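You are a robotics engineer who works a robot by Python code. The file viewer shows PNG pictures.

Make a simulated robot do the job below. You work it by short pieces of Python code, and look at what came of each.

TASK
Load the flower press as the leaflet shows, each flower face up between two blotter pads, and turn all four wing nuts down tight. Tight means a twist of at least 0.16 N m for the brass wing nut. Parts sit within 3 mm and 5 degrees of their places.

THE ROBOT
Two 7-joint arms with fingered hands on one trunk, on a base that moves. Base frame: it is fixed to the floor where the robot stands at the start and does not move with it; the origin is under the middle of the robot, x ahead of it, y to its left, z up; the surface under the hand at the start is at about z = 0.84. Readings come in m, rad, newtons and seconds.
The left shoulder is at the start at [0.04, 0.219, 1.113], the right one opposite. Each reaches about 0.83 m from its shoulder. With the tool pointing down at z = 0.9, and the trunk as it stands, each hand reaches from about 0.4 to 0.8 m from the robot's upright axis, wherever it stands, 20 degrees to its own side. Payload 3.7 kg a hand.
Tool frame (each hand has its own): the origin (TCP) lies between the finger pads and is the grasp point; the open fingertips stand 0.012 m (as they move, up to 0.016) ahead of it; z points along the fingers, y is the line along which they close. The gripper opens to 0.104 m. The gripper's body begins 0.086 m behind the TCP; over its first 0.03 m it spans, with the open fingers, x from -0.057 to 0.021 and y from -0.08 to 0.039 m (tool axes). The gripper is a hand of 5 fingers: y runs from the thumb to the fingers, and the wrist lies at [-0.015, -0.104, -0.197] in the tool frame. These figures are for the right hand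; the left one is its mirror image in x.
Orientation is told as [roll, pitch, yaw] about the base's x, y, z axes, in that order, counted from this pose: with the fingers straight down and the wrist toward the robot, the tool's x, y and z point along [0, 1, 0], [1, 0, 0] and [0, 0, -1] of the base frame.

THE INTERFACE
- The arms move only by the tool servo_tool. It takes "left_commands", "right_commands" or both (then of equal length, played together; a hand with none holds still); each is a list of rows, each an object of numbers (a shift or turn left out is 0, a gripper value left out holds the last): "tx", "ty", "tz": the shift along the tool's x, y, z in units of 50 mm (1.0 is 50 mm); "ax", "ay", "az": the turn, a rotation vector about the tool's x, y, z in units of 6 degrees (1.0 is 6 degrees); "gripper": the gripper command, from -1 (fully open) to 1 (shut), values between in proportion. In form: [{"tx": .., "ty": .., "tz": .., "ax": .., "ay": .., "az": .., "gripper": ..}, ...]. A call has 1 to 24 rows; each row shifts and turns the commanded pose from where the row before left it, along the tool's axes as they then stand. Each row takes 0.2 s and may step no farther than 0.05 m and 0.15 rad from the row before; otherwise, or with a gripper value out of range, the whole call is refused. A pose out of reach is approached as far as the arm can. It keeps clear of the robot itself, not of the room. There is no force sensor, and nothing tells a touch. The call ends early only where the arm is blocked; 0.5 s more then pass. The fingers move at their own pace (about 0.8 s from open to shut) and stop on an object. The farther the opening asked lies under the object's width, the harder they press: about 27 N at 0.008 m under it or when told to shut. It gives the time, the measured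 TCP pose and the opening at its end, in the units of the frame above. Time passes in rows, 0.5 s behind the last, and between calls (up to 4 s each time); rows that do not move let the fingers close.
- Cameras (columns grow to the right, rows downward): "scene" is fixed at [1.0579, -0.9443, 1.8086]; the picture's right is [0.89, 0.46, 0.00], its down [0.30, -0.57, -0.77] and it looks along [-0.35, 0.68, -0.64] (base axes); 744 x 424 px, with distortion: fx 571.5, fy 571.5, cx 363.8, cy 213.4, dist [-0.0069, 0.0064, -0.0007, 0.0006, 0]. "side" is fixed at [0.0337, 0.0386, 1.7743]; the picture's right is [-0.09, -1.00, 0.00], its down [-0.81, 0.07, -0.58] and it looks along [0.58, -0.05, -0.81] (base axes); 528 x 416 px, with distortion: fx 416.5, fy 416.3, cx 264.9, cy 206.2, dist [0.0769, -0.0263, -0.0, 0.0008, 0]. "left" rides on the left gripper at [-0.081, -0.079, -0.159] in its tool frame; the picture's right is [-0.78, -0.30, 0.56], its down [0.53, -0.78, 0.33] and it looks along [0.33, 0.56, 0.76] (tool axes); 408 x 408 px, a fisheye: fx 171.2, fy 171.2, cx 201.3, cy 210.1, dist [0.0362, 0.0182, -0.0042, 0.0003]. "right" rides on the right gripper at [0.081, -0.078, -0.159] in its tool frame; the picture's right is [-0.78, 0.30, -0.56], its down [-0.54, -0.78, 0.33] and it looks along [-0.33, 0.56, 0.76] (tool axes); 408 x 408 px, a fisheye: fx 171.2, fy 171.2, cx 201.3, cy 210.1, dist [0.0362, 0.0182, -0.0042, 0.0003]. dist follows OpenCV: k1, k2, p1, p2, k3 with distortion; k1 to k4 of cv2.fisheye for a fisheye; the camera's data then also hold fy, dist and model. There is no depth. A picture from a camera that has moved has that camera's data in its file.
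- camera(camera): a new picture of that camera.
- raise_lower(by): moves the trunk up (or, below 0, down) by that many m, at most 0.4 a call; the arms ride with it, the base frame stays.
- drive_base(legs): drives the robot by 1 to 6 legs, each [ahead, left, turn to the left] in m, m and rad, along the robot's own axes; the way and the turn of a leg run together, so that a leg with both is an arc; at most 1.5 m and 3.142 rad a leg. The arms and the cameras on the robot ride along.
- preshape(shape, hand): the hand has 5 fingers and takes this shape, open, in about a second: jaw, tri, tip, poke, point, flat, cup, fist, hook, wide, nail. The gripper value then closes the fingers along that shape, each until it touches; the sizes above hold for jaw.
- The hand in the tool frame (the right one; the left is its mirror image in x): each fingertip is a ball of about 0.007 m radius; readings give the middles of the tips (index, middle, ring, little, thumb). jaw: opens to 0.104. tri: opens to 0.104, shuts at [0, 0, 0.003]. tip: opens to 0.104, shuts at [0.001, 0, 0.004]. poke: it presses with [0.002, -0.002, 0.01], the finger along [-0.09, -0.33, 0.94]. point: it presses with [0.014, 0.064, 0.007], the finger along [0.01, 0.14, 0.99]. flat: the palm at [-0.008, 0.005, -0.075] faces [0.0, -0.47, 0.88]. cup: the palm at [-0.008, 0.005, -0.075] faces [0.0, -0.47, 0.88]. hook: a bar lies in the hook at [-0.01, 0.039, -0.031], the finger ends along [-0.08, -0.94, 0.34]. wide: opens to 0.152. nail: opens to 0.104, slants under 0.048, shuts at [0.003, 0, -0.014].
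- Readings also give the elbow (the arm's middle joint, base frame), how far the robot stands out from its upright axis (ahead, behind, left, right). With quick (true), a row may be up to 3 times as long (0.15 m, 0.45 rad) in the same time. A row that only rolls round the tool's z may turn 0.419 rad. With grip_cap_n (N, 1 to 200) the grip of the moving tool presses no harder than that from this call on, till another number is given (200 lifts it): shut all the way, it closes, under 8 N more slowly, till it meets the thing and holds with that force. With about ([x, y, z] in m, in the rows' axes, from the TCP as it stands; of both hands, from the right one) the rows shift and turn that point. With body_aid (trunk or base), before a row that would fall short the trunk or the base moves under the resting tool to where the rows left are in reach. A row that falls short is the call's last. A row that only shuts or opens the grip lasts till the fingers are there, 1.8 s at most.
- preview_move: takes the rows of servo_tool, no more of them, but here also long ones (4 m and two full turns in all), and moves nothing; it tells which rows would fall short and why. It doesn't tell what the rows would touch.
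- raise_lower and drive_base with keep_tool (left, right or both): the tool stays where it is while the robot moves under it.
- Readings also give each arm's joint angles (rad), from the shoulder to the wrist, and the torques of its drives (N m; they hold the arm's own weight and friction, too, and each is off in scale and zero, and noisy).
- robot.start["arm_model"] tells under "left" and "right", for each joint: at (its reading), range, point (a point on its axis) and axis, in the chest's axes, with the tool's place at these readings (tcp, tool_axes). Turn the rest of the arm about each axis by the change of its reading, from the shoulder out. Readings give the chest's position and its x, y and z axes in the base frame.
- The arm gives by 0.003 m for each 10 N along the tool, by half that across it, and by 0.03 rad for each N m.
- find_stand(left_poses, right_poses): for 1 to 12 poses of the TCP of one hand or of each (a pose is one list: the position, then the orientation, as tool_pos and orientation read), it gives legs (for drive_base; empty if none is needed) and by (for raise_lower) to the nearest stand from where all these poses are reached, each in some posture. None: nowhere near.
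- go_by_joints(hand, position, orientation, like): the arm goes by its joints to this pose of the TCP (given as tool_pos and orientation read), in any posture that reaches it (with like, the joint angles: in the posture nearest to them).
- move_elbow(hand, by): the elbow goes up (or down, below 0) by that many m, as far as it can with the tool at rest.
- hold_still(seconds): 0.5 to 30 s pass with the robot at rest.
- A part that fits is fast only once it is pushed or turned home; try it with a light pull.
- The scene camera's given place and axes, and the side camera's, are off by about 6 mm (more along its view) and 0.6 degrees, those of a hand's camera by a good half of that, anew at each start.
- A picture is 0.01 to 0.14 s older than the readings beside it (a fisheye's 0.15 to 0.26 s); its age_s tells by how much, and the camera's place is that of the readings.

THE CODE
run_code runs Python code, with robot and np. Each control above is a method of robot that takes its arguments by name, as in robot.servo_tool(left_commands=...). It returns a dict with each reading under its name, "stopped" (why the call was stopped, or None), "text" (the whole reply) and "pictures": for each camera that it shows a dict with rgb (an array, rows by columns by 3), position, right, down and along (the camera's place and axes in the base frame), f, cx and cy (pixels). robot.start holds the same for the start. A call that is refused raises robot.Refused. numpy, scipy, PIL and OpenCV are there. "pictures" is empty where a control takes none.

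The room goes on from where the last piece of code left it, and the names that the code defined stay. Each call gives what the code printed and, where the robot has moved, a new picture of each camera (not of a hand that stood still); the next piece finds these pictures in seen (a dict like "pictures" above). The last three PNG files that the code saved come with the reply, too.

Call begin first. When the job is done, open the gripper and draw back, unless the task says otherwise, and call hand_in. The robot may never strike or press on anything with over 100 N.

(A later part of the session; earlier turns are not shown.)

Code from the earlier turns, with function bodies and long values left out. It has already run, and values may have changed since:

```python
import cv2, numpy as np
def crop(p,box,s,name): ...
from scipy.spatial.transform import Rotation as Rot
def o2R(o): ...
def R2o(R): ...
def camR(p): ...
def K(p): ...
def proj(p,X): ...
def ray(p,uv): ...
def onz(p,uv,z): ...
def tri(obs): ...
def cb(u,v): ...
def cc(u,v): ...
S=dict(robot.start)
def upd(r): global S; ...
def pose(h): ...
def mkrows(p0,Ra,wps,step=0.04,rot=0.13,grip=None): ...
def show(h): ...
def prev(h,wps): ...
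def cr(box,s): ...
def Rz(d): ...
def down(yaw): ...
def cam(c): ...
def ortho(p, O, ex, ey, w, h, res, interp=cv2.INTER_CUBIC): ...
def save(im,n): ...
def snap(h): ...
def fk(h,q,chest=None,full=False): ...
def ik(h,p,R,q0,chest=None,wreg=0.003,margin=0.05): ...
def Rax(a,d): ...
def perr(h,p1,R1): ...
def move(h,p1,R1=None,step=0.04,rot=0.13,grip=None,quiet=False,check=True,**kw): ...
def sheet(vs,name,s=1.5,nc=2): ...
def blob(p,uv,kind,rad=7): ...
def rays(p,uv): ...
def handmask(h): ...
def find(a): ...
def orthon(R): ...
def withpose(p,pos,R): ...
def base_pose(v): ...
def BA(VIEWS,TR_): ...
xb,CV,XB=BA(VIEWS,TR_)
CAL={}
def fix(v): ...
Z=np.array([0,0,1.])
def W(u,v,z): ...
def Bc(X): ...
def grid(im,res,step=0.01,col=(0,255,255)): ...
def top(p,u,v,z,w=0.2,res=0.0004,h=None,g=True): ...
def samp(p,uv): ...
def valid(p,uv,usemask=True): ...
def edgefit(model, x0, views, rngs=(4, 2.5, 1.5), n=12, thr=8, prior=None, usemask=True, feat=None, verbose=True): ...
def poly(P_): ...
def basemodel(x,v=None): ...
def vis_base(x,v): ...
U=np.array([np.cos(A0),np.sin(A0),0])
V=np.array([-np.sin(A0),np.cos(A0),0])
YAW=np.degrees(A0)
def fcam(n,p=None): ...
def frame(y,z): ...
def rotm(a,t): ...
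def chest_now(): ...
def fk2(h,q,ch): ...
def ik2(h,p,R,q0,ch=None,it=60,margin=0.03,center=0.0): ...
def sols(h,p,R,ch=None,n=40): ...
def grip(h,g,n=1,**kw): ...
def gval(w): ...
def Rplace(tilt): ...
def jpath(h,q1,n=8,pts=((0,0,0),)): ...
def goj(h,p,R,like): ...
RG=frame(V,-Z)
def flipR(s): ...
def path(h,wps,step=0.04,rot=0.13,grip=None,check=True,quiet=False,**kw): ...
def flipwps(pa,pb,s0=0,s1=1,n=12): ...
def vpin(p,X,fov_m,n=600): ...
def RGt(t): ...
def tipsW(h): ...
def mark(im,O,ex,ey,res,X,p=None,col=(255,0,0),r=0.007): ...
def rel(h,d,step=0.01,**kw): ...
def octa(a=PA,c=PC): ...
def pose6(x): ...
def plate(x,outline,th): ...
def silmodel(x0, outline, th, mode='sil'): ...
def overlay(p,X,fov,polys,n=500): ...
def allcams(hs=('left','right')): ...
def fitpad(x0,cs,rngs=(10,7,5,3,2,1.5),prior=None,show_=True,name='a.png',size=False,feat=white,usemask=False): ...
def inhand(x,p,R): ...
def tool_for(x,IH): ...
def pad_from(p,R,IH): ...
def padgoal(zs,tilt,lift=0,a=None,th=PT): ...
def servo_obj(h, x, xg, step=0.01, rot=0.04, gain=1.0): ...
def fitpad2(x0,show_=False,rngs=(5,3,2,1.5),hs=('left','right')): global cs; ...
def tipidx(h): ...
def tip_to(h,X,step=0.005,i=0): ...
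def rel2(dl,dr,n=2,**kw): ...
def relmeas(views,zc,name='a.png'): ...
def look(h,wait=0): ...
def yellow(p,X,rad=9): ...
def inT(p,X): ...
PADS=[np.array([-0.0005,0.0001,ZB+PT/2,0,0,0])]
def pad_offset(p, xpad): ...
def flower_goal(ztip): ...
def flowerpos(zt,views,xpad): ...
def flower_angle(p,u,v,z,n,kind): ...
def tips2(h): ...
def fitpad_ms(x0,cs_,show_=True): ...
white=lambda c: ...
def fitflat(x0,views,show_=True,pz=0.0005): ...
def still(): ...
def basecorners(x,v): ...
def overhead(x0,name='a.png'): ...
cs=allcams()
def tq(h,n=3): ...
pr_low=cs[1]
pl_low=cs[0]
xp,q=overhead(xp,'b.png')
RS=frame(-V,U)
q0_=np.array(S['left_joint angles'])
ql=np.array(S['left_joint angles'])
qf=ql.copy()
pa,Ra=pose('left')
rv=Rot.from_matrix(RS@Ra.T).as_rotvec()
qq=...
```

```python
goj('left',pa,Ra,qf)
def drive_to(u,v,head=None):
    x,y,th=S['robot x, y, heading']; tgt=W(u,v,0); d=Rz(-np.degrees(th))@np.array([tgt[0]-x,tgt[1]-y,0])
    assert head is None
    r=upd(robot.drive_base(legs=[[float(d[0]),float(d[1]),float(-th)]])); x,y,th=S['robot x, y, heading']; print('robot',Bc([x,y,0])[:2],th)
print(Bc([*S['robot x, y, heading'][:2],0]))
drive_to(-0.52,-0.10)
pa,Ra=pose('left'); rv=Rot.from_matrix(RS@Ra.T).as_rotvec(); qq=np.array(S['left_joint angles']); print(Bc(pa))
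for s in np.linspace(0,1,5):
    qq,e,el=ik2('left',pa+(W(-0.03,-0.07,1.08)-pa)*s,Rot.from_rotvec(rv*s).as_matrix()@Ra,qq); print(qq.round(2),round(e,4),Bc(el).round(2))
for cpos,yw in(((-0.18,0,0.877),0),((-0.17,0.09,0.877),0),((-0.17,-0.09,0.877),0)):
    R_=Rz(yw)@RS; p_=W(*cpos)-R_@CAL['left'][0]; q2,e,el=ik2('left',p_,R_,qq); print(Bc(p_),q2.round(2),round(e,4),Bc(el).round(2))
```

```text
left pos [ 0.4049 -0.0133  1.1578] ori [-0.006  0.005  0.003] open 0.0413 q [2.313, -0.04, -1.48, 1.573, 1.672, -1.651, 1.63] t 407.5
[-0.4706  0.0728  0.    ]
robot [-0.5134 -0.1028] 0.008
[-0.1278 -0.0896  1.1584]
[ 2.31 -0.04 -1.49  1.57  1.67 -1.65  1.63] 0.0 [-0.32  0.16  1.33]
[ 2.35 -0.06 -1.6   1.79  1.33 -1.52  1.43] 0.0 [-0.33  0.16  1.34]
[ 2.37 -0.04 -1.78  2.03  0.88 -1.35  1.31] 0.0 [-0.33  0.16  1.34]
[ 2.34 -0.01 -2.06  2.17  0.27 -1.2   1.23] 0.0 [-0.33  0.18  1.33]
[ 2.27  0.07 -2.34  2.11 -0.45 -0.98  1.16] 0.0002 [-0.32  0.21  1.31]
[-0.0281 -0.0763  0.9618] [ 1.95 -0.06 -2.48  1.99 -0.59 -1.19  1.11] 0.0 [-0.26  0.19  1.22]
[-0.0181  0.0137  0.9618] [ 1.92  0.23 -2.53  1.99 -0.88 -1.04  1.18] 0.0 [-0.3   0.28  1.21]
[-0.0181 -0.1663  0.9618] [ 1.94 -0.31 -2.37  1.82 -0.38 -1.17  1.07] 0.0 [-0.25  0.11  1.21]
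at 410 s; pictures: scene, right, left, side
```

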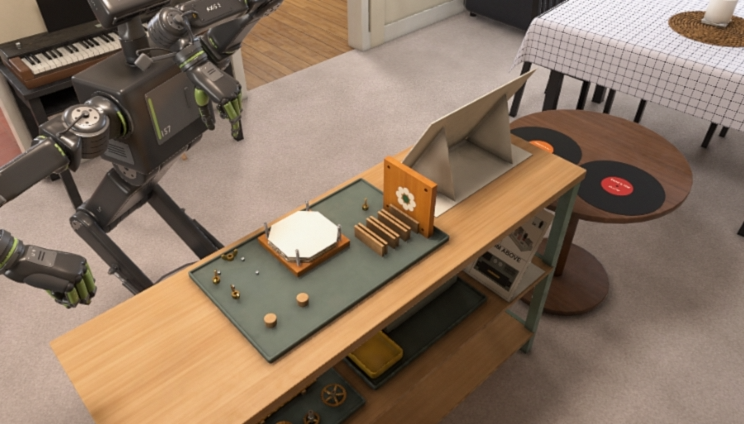

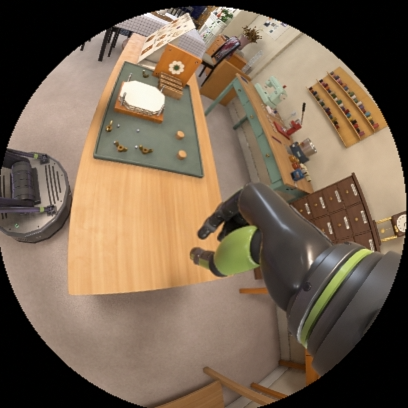

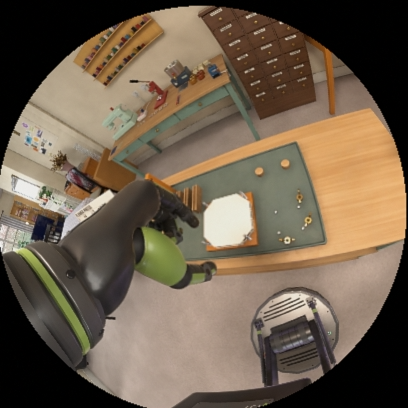

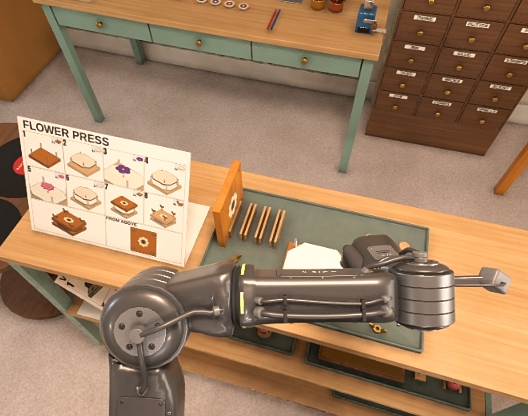

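```python
def camat(h,cpos,R_,**kw): return move(h,W(*cpos)-R_@CAL[h][0],R_,**kw)
move('left',W(-0.04,-0.07,1.08),RS)
camat('left',(-0.19,0,0.93),RS,step=0.02)
pl=look('left',0.5); print(Bc(pl['position']))
def sideview(p,z0=0.878,w=0.2,h=0.05,res=0.000125,u=-0.074): return grid(ortho(p,W(u,0,z0),-V,Z,w,h,res),res)
save(sideview(pl),'a.png'); SV=[pl]
```

```text
left pos [ 0.3918 -0.1692  1.0796] ori [ 1.572  0.004 -1.928] open 0.0413 q [2.025, 0.26, -2.087, 2.157, -0.347, -0.874, 0.747] t 413.7
left pos [ 0.3901 -0.1748  1.017 ] ori [ 1.571  0.    -1.927] open 0.0413 q [1.805, 0.229, -2.108, 2.105, -0.485, -0.941, 0.677] t 415.1
[-0.191  -0.0014  0.9319]
at 416 s; pictures: scene, left, side, a.png
```

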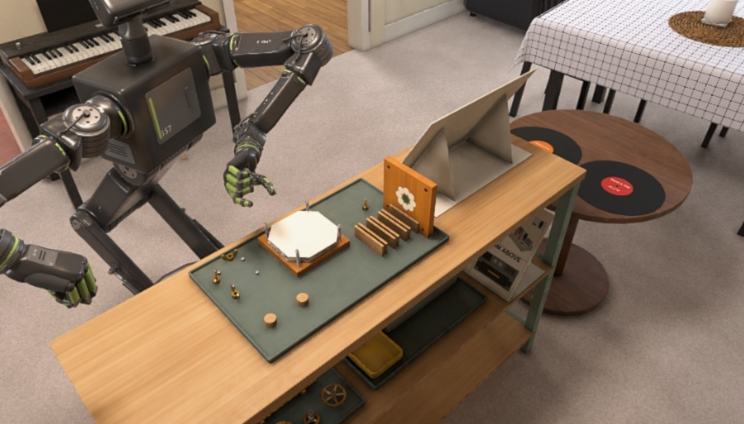

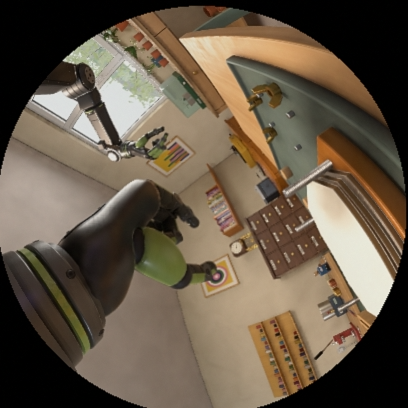

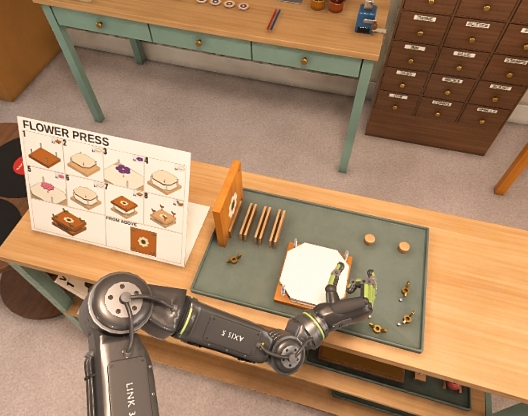

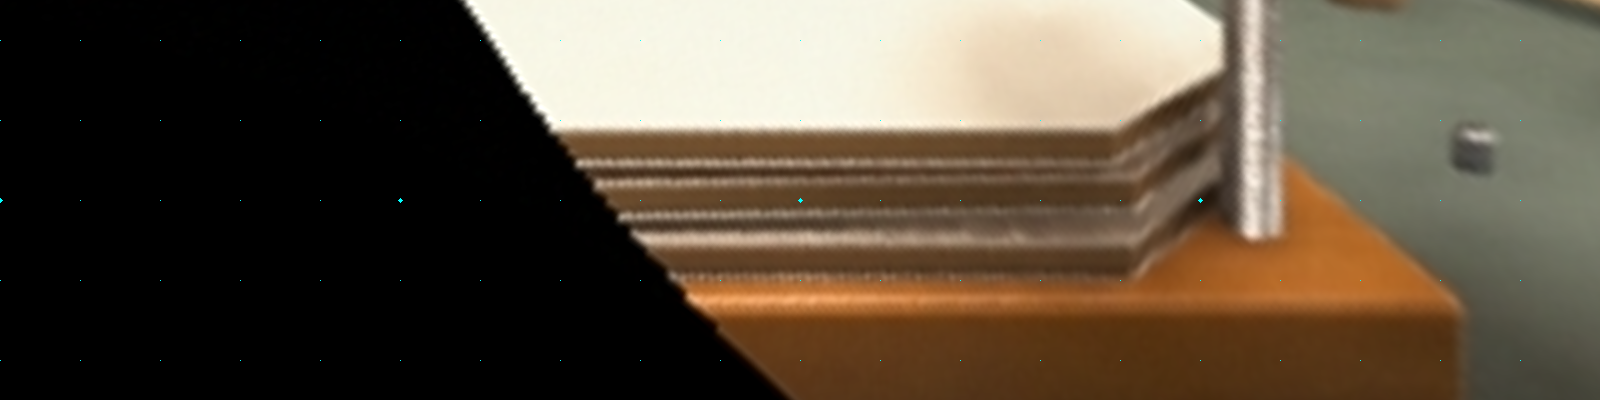

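```python
RS2=Rz(28)@RS
camat('left',(-0.19,0,0.92),RS2,step=0.02); SV.append(look('left',0.5))
for z in(0.881,0.874):
    camat('left',(-0.19,0,z),RS2,step=0.01); SV.append(look('left',0.5)); print(Bc(SV[-1]['position']))
save(np.vstack([sideview(p,h=0.036,w=0.18) for p in SV[1:]]),'a.png')
```

```text
left pos [ 0.4363 -0.1028  1.0028] ori [ 1.563  0.    -1.438] open 0.0413 q [1.658, 0.22, -2.0, 2.096, -0.213, -1.381, 0.408] t 417.2
left pos [ 0.4362 -0.1061  0.9661] ori [ 1.573 -0.003 -1.44 ] open 0.0413 q [1.522, 0.211, -2.021, 2.035, -0.347, -1.384, 0.396] t 418.9
[-0.1892 -0.      0.8805]
left pos [ 0.436  -0.105   0.9596] ori [ 1.571  0.004 -1.428] open 0.0413 q [1.511, 0.204, -2.025, 2.028, -0.346, -1.393, 0.389] t 420.0
[-0.1898 -0.0008  0.8751]
at 420 s; pictures: scene, left, side, a.png
```

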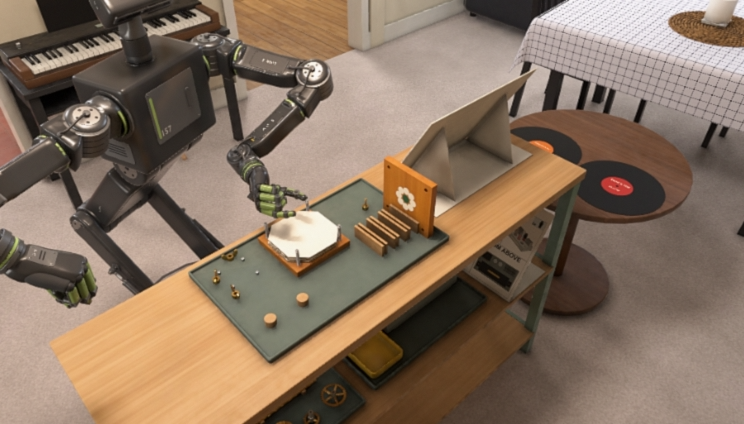

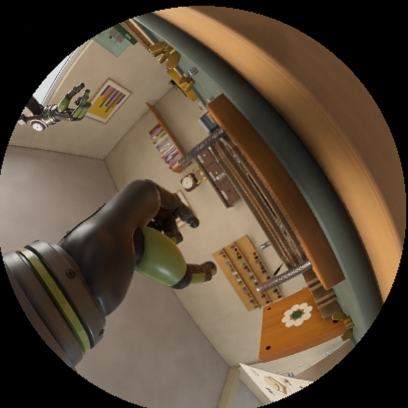

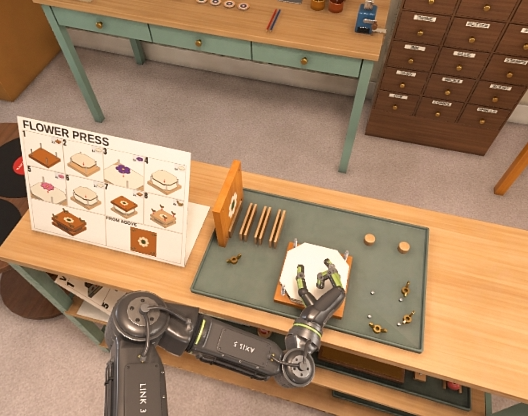

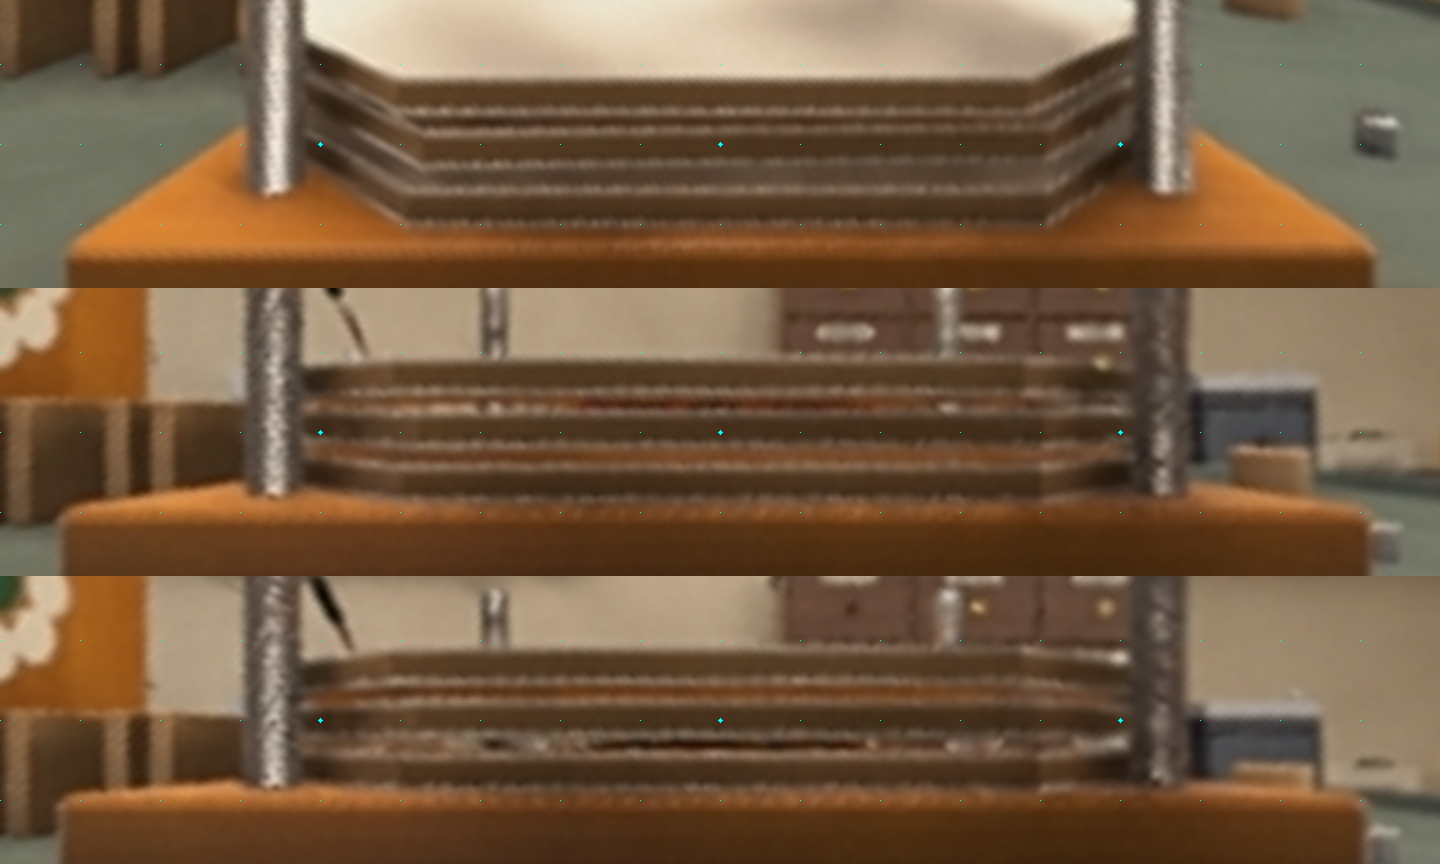

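```python
OB=[]
for (cu,cv,cz),yw in(((-0.18,0.10,0.8745),8),((-0.18,0.10,0.881),8),((-0.18,-0.10,0.881),35),((-0.18,-0.10,0.8745),35),((-0.17,0,0.90),28),((-0.17,0,0.96),28)):
    if len(OB)==4: rel('left',[0,0,0.02])
    camat('left',(cu,cv,cz),Rz(yw)@RS,step=0.02,quiet=True); OB.append(look('left',0.5)); print(Bc(OB[-1]['position']))
def gapview(p,z0=0.878):
    d=W(0,0,z0)-p['position']; d[2]=0; d/=np.linalg.norm(d); ex=np.cross(d,Z)
    im=ortho(p,W(0,0,z0),ex,Z,0.24,0.036,0.00016).copy(); H,Wd=im.shape[:2]
    # where the bolts and the ends of centred flowers belong
    def X(P_):
        D=P_-p['position']; return Wd/2+((p['position']+D*((W(0,0,z0)-p['position'])@d)/(D@d))-W(0,0,z0))@ex/0.00016
    for a in(1,-1):
        for b in(1,-1): x=int(round(X(W(a*.062,b*.062,z0)))); cv2.line(im,(x,0),(x,25),(0,255,255),1)
    t=np.radians(np.arange(360))
    pur=np.concatenate([np.c_[0.016*np.cos(a)+0.013*np.cos(t),0.016*np.sin(a)+0.013*np.sin(t)] for a in np.radians(-93+72*np.arange(5))])
    pk=np.concatenate([np.c_[0.0225*np.cos(a)+0.0095*np.cos(t),0.0225*np.sin(a)+0.0095*np.sin(t)] for a in np.radians(-2+45*np.arange(8))])
    for o,col,y0 in((pur,(200,100,255),H-50),(pk,(255,120,160),30)):
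        xs=[X(W(a,b,z0)) for a,b in o[::3]]
        for x in(min(xs),max(xs)): cv2.line(im,(int(round(x)),y0),(int(round(x)),y0+25),col,1)
    return np.clip((im/255.)**0.7*300,0,255).astype(np.uint8)
save(np.vstack([gapview(p) for p in OB[:4]]),'a.png')
save(np.vstack([sideview(p,h=0.04,w=0.18) for p in OB[4:]]),'b.png')
```

```text
[-0.1793  0.0988  0.8728]
[-0.1807  0.101   0.8815]
[-0.1797 -0.0995  0.8803]
[-0.1815 -0.1015  0.8739]
[-0.1695 -0.0002  0.8998]
[-0.17   -0.0029  0.9599]
at 431 s; pictures: scene, left, side, a.png, b.png
```

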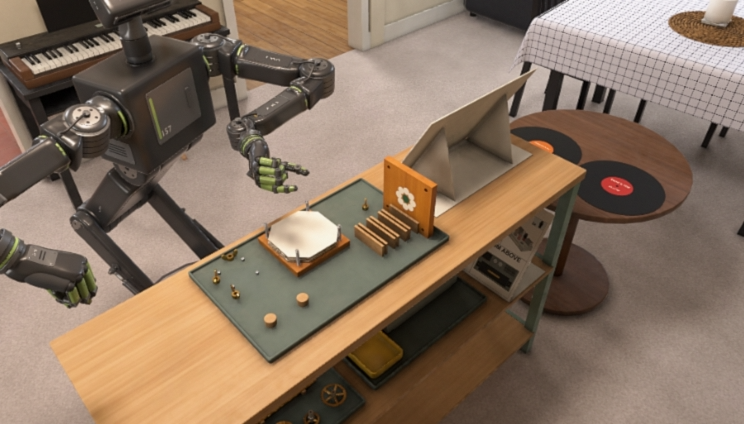

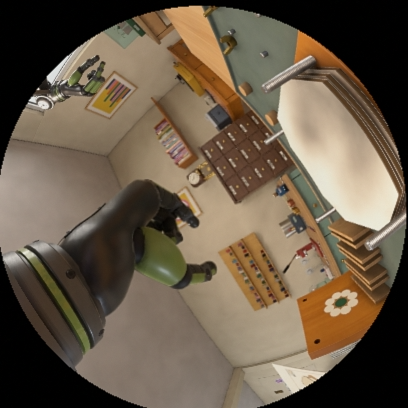

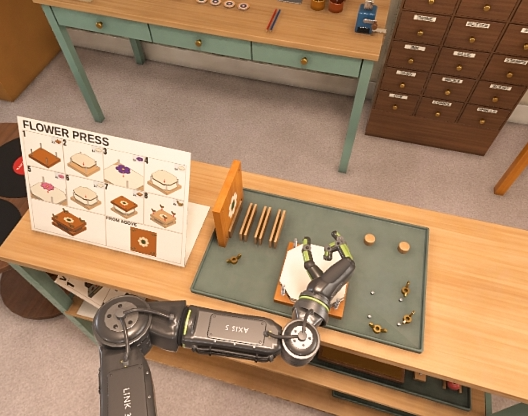

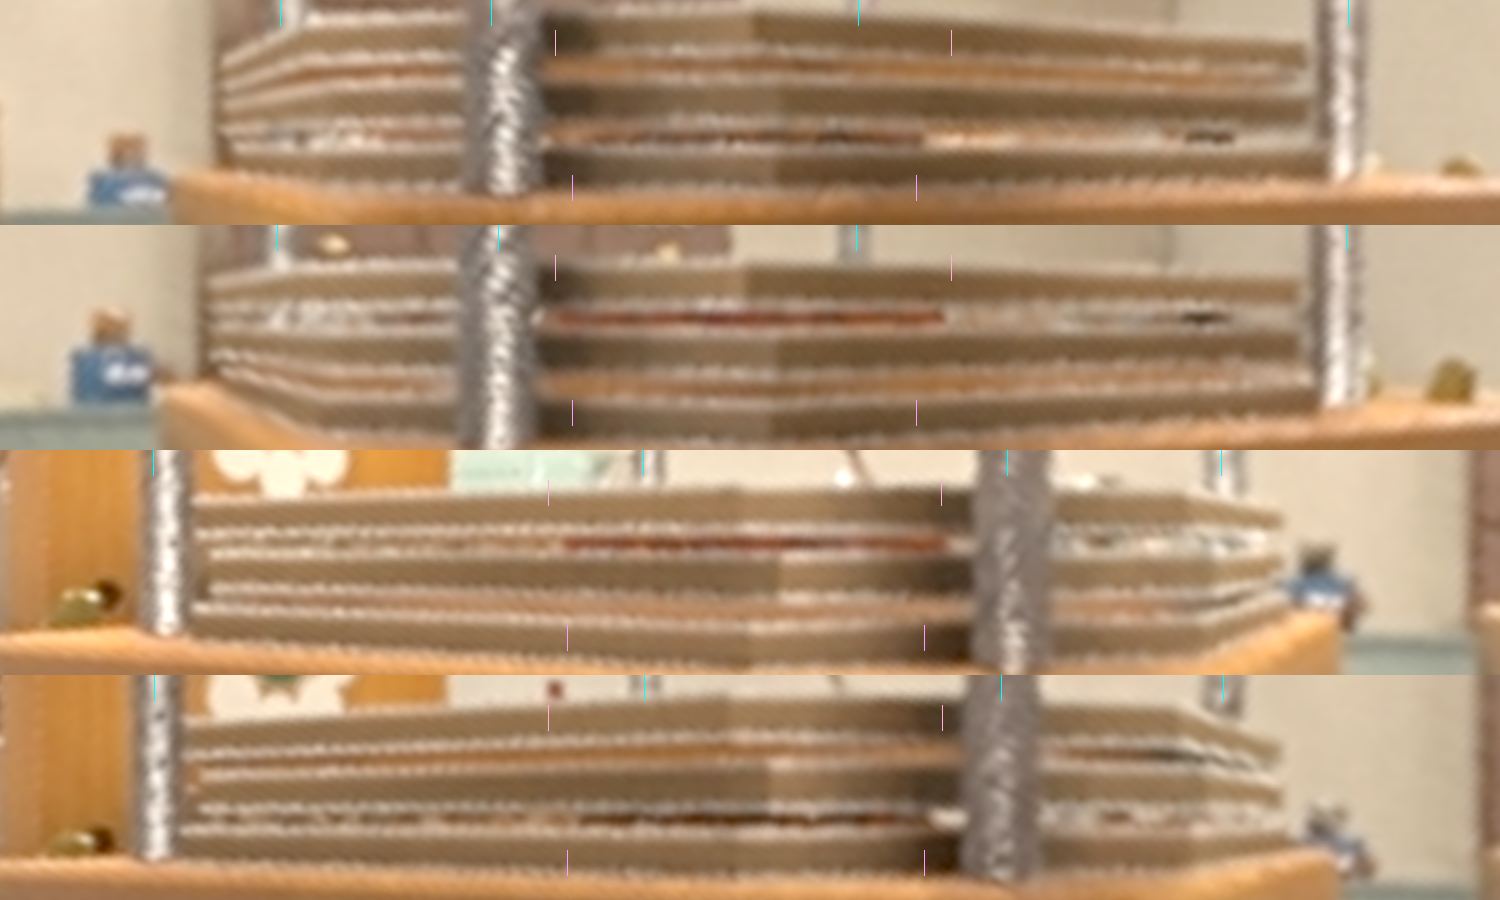

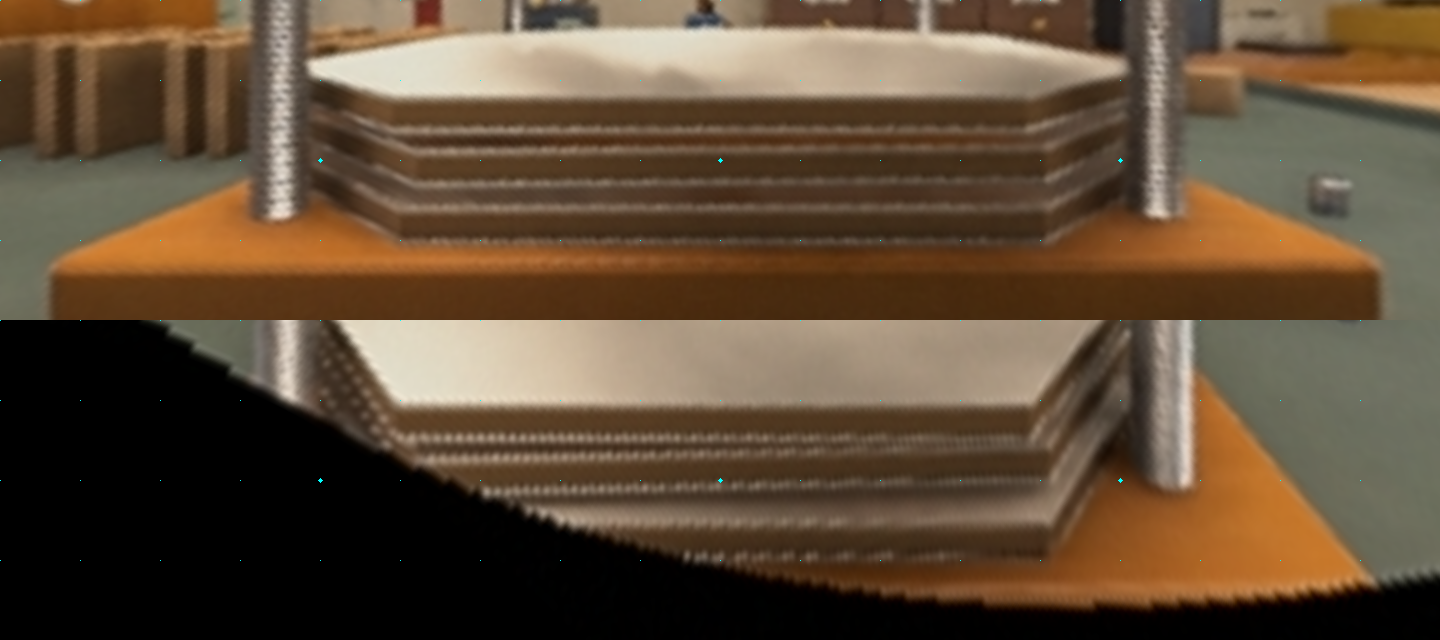

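```python
def wallview(p,X,w,h,res,step=0.005):
    d=np.array(X)-p['position']; d[2]=0; d/=np.linalg.norm(d); ex=np.cross(d,Z); return grid(ortho(p,X,ex,Z,w,h,res),res,step)
a=np.hstack([wallview(OB[4],W(-0.062,s*0.062,0.91),0.03,0.04,0.0001) for s in(1,-1)]+[wallview(OB[2],W(-0.0806,-0.1597,0.86),0.06,0.04,0.0001)])
b=np.hstack([wallview(OB[3],W(-0.0806,-0.1597,0.86),0.06,0.04,0.0001),wallview(SV[0],W(-0.0806,-0.1597,0.86),0.06,0.04,0.0001)])
save(np.clip((np.vstack([a,b])/255.)**0.75*280,0,255).astype(np.uint8),'a.png')
# lid face, from the right hand and left hand views
save(np.hstack([grid(ortho(p,W(0.106,0.231,0.932),U,Z,0.18,0.18,0.0003),0.0003) for p in(OB[5],OB[1])]),'b.png')
```

```text
at 431 s; pictures: a.png, b.png
```

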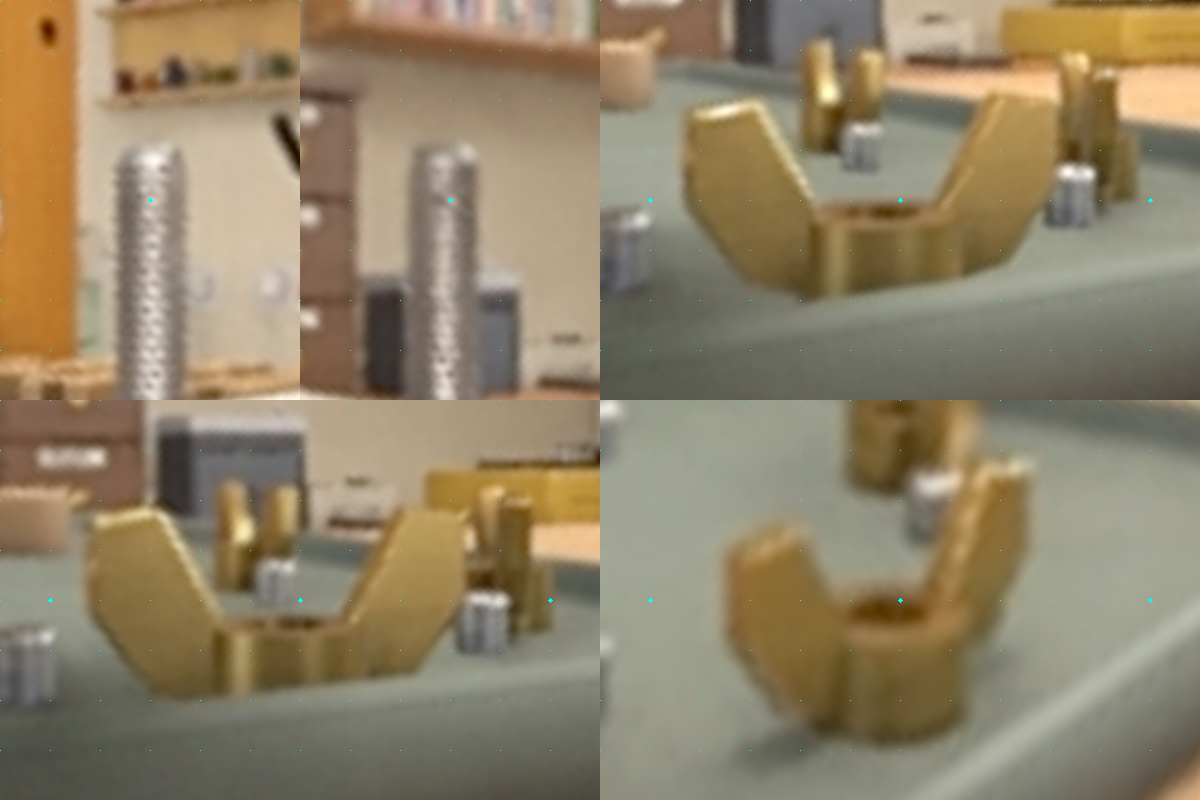

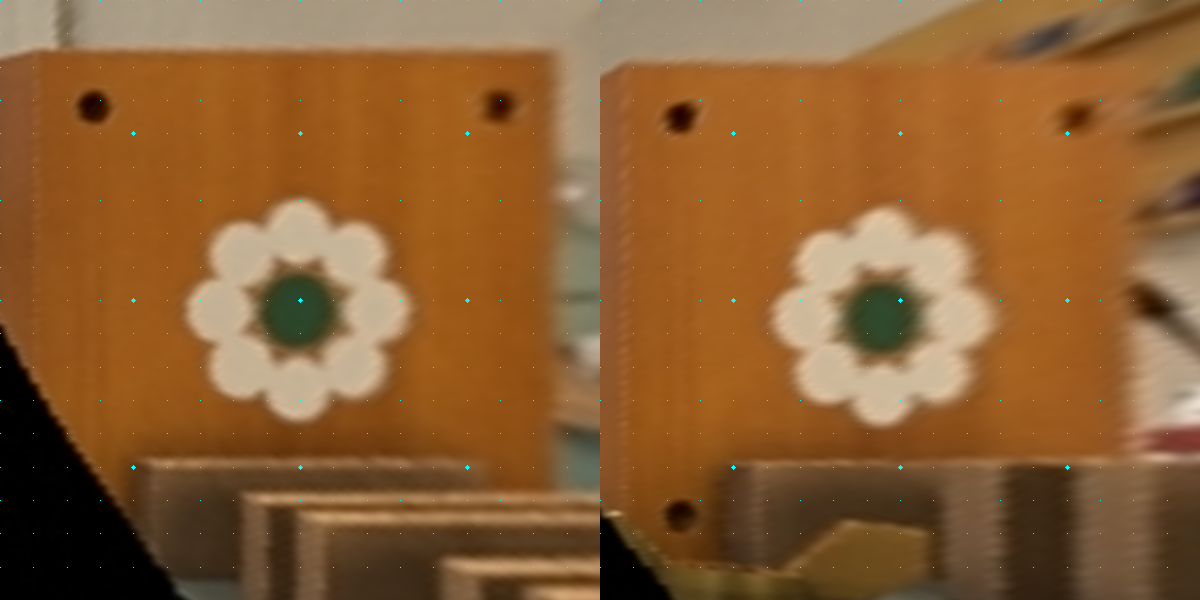

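```python
move('left',W(-0.04,-0.03,1.10),RS2,quiet=True)
move('left',W(-0.14,0.10,1.16),down(YAW+10))
drive_to(-0.47,0.08); show('left'); show('right'); print(Bc(pose('left')[0]),Bc(pose('right')[0]))
def Rlid(phi,p):
    d=np.cos(np.radians(phi))*U+np.sin(np.radians(phi))*V; p=np.radians(p)
    return frame(-d*np.cos(p)-Z*np.sin(p),d*np.sin(p)-Z*np.cos(p))
print(np.abs(Rlid(-90,0)-RG).max(),np.abs(Rlid(90,90)-Rplace(0)).max())
LP=[(W(0.106,0.24,1.06),Rlid(-90,0)),(W(0.106,0.12,1.075),Rlid(-90,0)),(W(0.10,0.04,1.08),Rlid(-90,10)),(W(0.09,0.0,1.075),Rlid(-75,25)),(W(0.08,-0.02,1.07),Rlid(-45,37)),(W(0.06,-0.04,1.06),Rlid(-10,45)),(W(0.04,-0.05,1.05),Rlid(25,53)),(W(0.02,-0.065,1.03),Rlid(55,62)),(W(0.0,-0.08,1.01),Rlid(80,74)),(W(0.0,-0.08,0.98),Rlid(90,90))]
q=np.array([1.74,0.39,-1.65,1.09,2.06,-1.07,-0.59])
for p_,R_ in LP:
    q,e,el=ik2('right',p_,R_,q); cn=[Bc(p_+R_@[a,0,0.148]) for a in(0.08,-0.08)]; print(q.round(2),round(e,4),Bc(el).round(2),'corners',np.round(cn,3).ravel())
```

```text
left pos [0.3573 0.0247 1.158 ] ori [ 0.003 -0.003 -0.177] open 0.0413 q [1.874, 0.471, -1.075, 1.899, 1.407, -1.871, 1.175] t 436.3
robot [-0.4645  0.0782] 0.001
left pos [0.4642 0.1799 1.1587] ori [ 0.002 -0.002 -0.184] open 0.0413 q [1.874, 0.473, -1.073, 1.899, 1.407, -1.871, 1.173] t 438.4
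right pos [ 0.4197 -0.4428  1.0618] ori [-0.001  0.001  0.694] open 0.0104 q [1.101, 1.545, -0.567, 1.26, 1.925, -1.682, -0.862] t 438.4
[-0.0928  0.2815  1.1587] [ 0.0821 -0.3177  1.0618]
5.551115123125783e-17 6.123233995736766e-17
[ 1.85  0.37 -1.61  1.03  2.11 -1.2  -0.58] 0.0001 [-0.04 -0.1   1.2 ] corners [0.026 0.24  0.912 0.186 0.24  0.912]
[ 1.9   0.7  -1.6   1.28  2.13 -1.28 -0.62] 0.0 [-0.06 -0.2   1.2 ] corners [0.026 0.12  0.927 0.186 0.12  0.927]
[ 1.98  0.8  -1.65  1.33  2.09 -1.47 -0.64] 0.0 [-0.07 -0.24  1.21] corners [0.02  0.014 0.934 0.18  0.014 0.934]
[ 2.02  0.76 -1.71  1.34  2.01 -1.68 -0.86] 0.0 [-0.07 -0.23  1.22] corners [ 0.029 -0.081  0.941  0.183 -0.04   0.941]
[ 2.05  0.78 -1.71  1.52  1.9  -1.78 -1.24] 0.0 [-0.08 -0.23  1.22] corners [ 0.086 -0.14   0.952  0.2   -0.026  0.952]
[ 2.06  0.96 -1.68  1.87  1.79 -1.75 -1.7 ] 0.0 [-0.1  -0.28  1.21] corners [ 0.149 -0.137  0.955  0.177  0.021  0.955]
[ 2.05  1.22 -1.62  2.13  1.71 -1.63 -2.3 ] 0.0 [-0.14 -0.34  1.17] corners [ 0.181 -0.073  0.961  0.113  0.072  0.961]
[ 0.59  1.13  0.03  2.22  1.57 -1.88 -2.97] 0.0006 [-0.17 -0.35  1.02] corners [ 0.16  -0.004  0.961  0.029  0.088  0.961]
[ 0.5   0.97  0.25  2.35  1.71 -1.98 -2.97] 0.0958 [-0.16 -0.32  0.97] corners [ 0.103  0.046  0.969 -0.054  0.074  0.969]
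[ 0.39  0.77  0.45  2.38  1.77 -1.98 -2.97] 0.1528 [-0.18 -0.29  0.92] corners [ 0.08   0.068  0.98  -0.08   0.068  0.98 ]
at 438 s; pictures: scene, right, left, side
```

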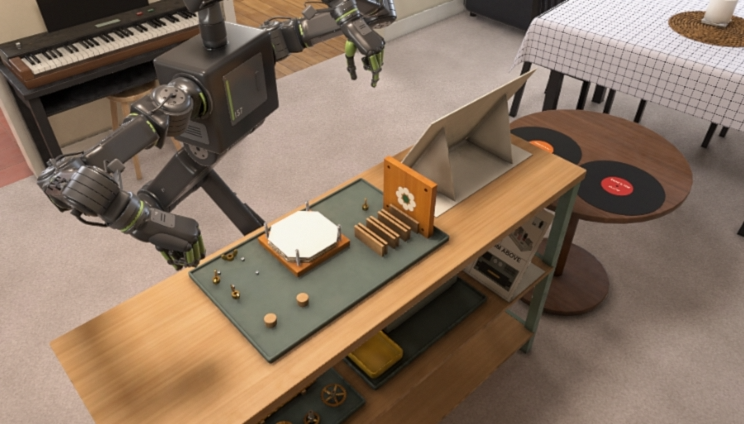

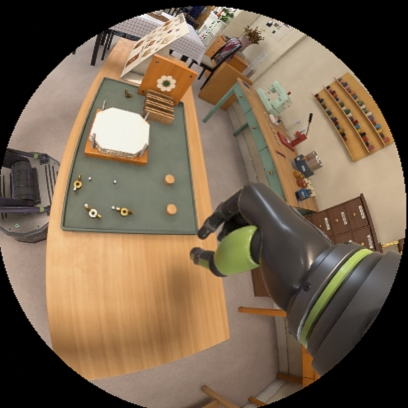

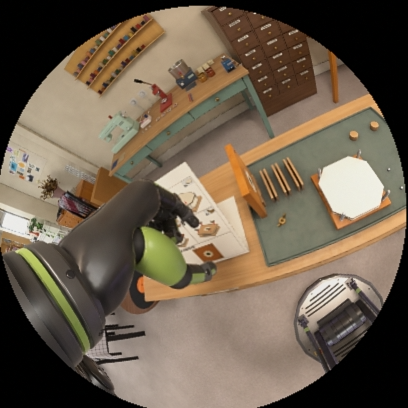

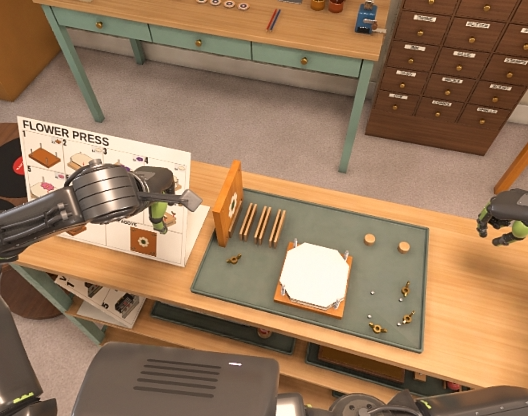

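```python
LP=[(W(0.106,0.12,1.085),Rlid(-90,0)),(W(0.10,0.03,1.09),Rlid(-110,0)),(W(0.09,-0.03,1.09),Rlid(-145,5)),(W(0.08,-0.07,1.085),Rlid(-180,15)),(W(0.06,-0.09,1.075),Rlid(-215,27)),(W(0.04,-0.10,1.06),Rlid(-245,40)),(W(0.02,-0.10,1.04),Rlid(-265,56)),(W(0.0,-0.09,1.01),Rlid(-270,72)),(W(0.0,-0.085,0.98),Rlid(-270,90))]
q=np.array([1.74,0.39,-1.65,1.09,2.06,-1.07,-0.59])
for p_,R_ in LP:
    q,e,el=ik2('right',p_,R_,q); cn=[Bc(p_+R_@[a,0,0.148]) for a in(0.08,-0.08)]; print(q.round(2),round(e,4),Bc(el).round(2),'corners',np.round(cn,3).ravel(),'cam',Bc(p_+R_@CAL['right'][0]).round(2))
upd(robot.preshape(shape='tri',hand='right')); grip('right',gval(0.036),grip_cap_n=200)
move('left',W(-0.12,0.30,1.13),down(YAW+10),quiet=True)
move('right',W(0.1,-0.05,1.09),RG,quiet=True); move('right',*LP[0])
for w in LP[1:]: move('right',*w)
```

```text
[ 1.92  0.69 -1.6   1.26  2.14 -1.3  -0.62] 0.0 [-0.06 -0.2   1.2 ] corners [0.026 0.12  0.937 0.186 0.12  0.937] cam [0.02 0.04 1.25]
[ 2.04  0.99 -1.68  1.55  2.   -1.23 -0.28] 0.0 [-0.1  -0.29  1.2 ] corners [0.025 0.057 0.942 0.175 0.003 0.942] cam [-0.01 -0.02  1.25]
[ 2.22  1.1  -1.82  1.76  1.7  -1.33  0.42] 0.0002 [-0.13 -0.32  1.21] corners [ 0.034  0.028  0.943  0.125 -0.103  0.943] cam [-0.01  0.    1.26]
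[ 2.3   1.06 -1.91  1.74  1.63 -1.6   0.98] 0.0 [-0.13 -0.32  1.23] corners [ 0.042  0.01   0.942  0.042 -0.15   0.942] cam [0.05 0.01 1.26]
[ 2.31  1.07 -1.96  1.67  1.76 -1.79  1.51] 0.0 [-0.13 -0.32  1.22] corners [ 0.051  0.014  0.943 -0.041 -0.117  0.943] cam [ 0.11 -0.02  1.25]
[ 2.31  1.21 -1.98  1.71  1.91 -1.8   2.  ] 0.0 [-0.15 -0.35  1.2 ] corners [ 0.072  0.02   0.947 -0.073 -0.048  0.947] cam [ 0.13 -0.1   1.23]
[ 2.31  1.45 -1.97  1.87  2.   -1.65  2.31] 0.0 [-0.2  -0.39  1.15] corners [ 0.089  0.029  0.957 -0.07   0.015  0.957] cam [ 0.11 -0.18  1.2 ]
[ 2.25  1.68 -2.01  1.99  2.07 -1.41  2.28] 0.0 [-0.25 -0.41  1.1 ] corners [ 0.08   0.051  0.964 -0.08   0.051  0.964] cam [ 0.08 -0.22  1.14]
[ 2.19  1.79 -2.19  1.94  2.29 -1.16  1.95] 0.0 [-0.28 -0.42  1.08] corners [ 0.08   0.063  0.98  -0.08   0.063  0.98 ] cam [ 0.08 -0.25  1.06]
right pos [ 0.5946 -0.0385  1.0837] ori [-0.001 -0.001  1.216] open 0.0359 q [1.477, 0.559, -0.785, 1.285, 1.597, -1.684, -0.494] t 446.0
right pos [ 0.5589 -0.1215  1.0897] ori [0.004 0.002 0.862] open 0.0359 q [1.403, 0.827, -0.71, 1.555, 1.555, -1.669, -0.182] t 447.1
right pos [ 0.524  -0.1787  1.0898] ori [0.003 0.082 0.257] open 0.0359 q [1.417, 0.995, -0.731, 1.78, 1.368, -1.772, 0.398] t 448.5
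right pos [ 0.5043 -0.2086  1.0872] ori [-0.004  0.262 -0.356] open 0.0359 q [1.719, 1.042, -1.124, 1.738, 1.389, -1.925, 0.96] t 450.5
right pos [ 0.4778 -0.2222  1.0737] ori [-0.002  0.469 -0.97 ] open 0.0359 q [2.007, 1.094, -1.538, 1.672, 1.635, -1.965, 1.532] t 452.0
right pos [ 0.4551 -0.222   1.0595] ori [-0.001  0.695 -1.491] open 0.0359 q [2.0, 1.229, -1.566, 1.714, 1.831, -1.932, 2.037] t 453.4
right pos [ 0.4352 -0.2178  1.0405] ori [-0.005  0.989 -1.841] open 0.0359 q [1.927, 1.466, -1.543, 1.861, 1.986, -1.7, 2.327] t 454.7
right pos [ 0.4251 -0.2009  1.0098] ori [ 0.006  1.251 -1.915] open 0.0359 q [1.82, 1.658, -1.609, 1.988, 2.1, -1.377, 2.264] t 456.3
right pos [ 0.4235 -0.1973  0.9799] ori [-0.652  1.568 -2.579] open 0.0359 q [1.733, 1.749, -1.789, 1.944, 2.381, -1.107, 1.894] t 457.5
at 457 s; pictures: scene, right, left, side
```

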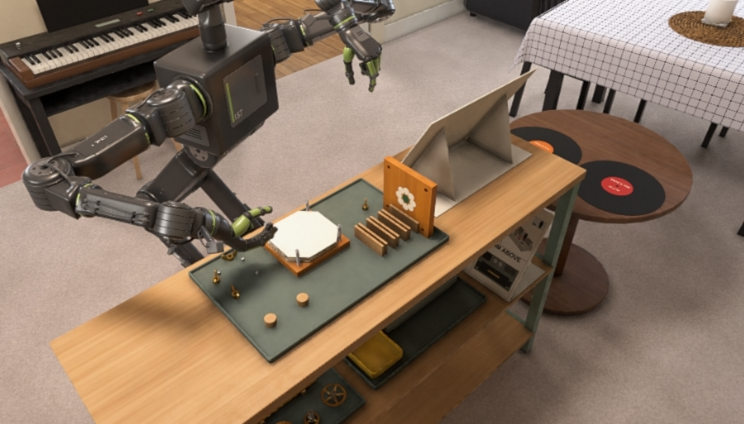

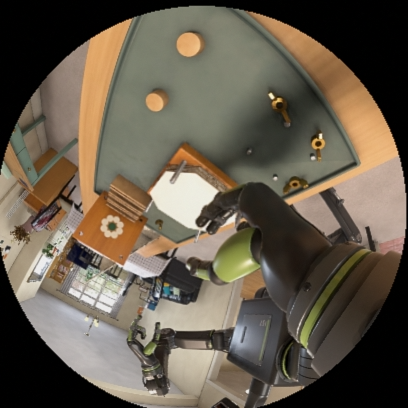

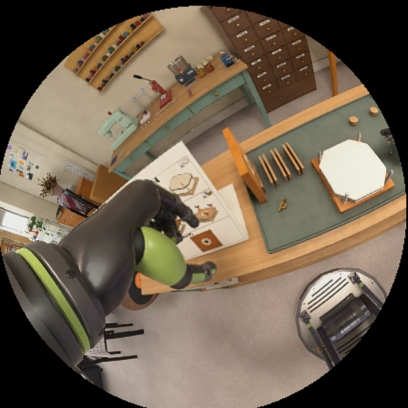

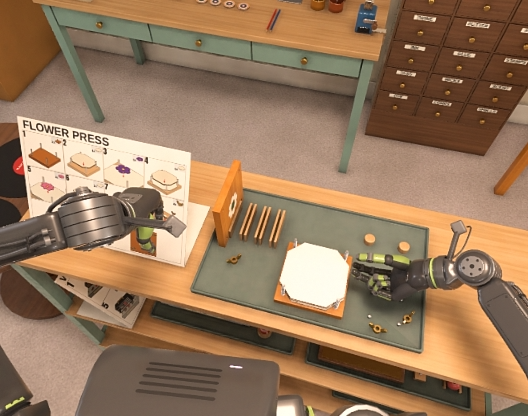

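```python
LP=[(W(0.106,0.12,1.085),Rlid(-90,0)),(W(0.10,0.03,1.09),Rlid(-110,0)),(W(0.09,-0.03,1.09),Rlid(-145,2)),(W(0.08,-0.07,1.085),Rlid(-180,8)),(W(0.06,-0.09,1.08),Rlid(-215,19)),(W(0.04,-0.10,1.07),Rlid(-245,33)),(W(0.02,-0.10,1.045),Rlid(-265,53)),(W(0.0,-0.09,1.01),Rlid(-270,72)),(W(0.0,-0.085,0.98),Rlid(-270,90))]
path('right',LP[-2::-1],quiet=True)
pr0=look('right',0.5)
move('right',W(0.106,0.241,1.06),RG)
move('left',W(-0.13,0.32,1.10),down(YAW+5),quiet=True)
pl=look('left',0.5); pr=look('right')
ims=[top(p,0.106,0.24,1.010,0.08,0.0003,0.2) for p in(pl,pr,pr0,CV[10],CV[18])]
save(np.hstack(ims),'a.png')
save(np.hstack([grid(ortho(p,W(0.106,0.234,0.932),U,Z,0.18,0.18,0.0003),0.0003) for p in(pr0,fcam('scene'))]),'b.png')
```

```text
right pos [0.6342 0.0741 1.06  ] ori [0.007 0.007 1.214] open 0.0359 q [1.808, 0.375, -1.496, 1.038, 2.005, -1.265, -0.536] t 467.1
at 469 s; pictures: scene, right, left, side, a.png, b.png
```

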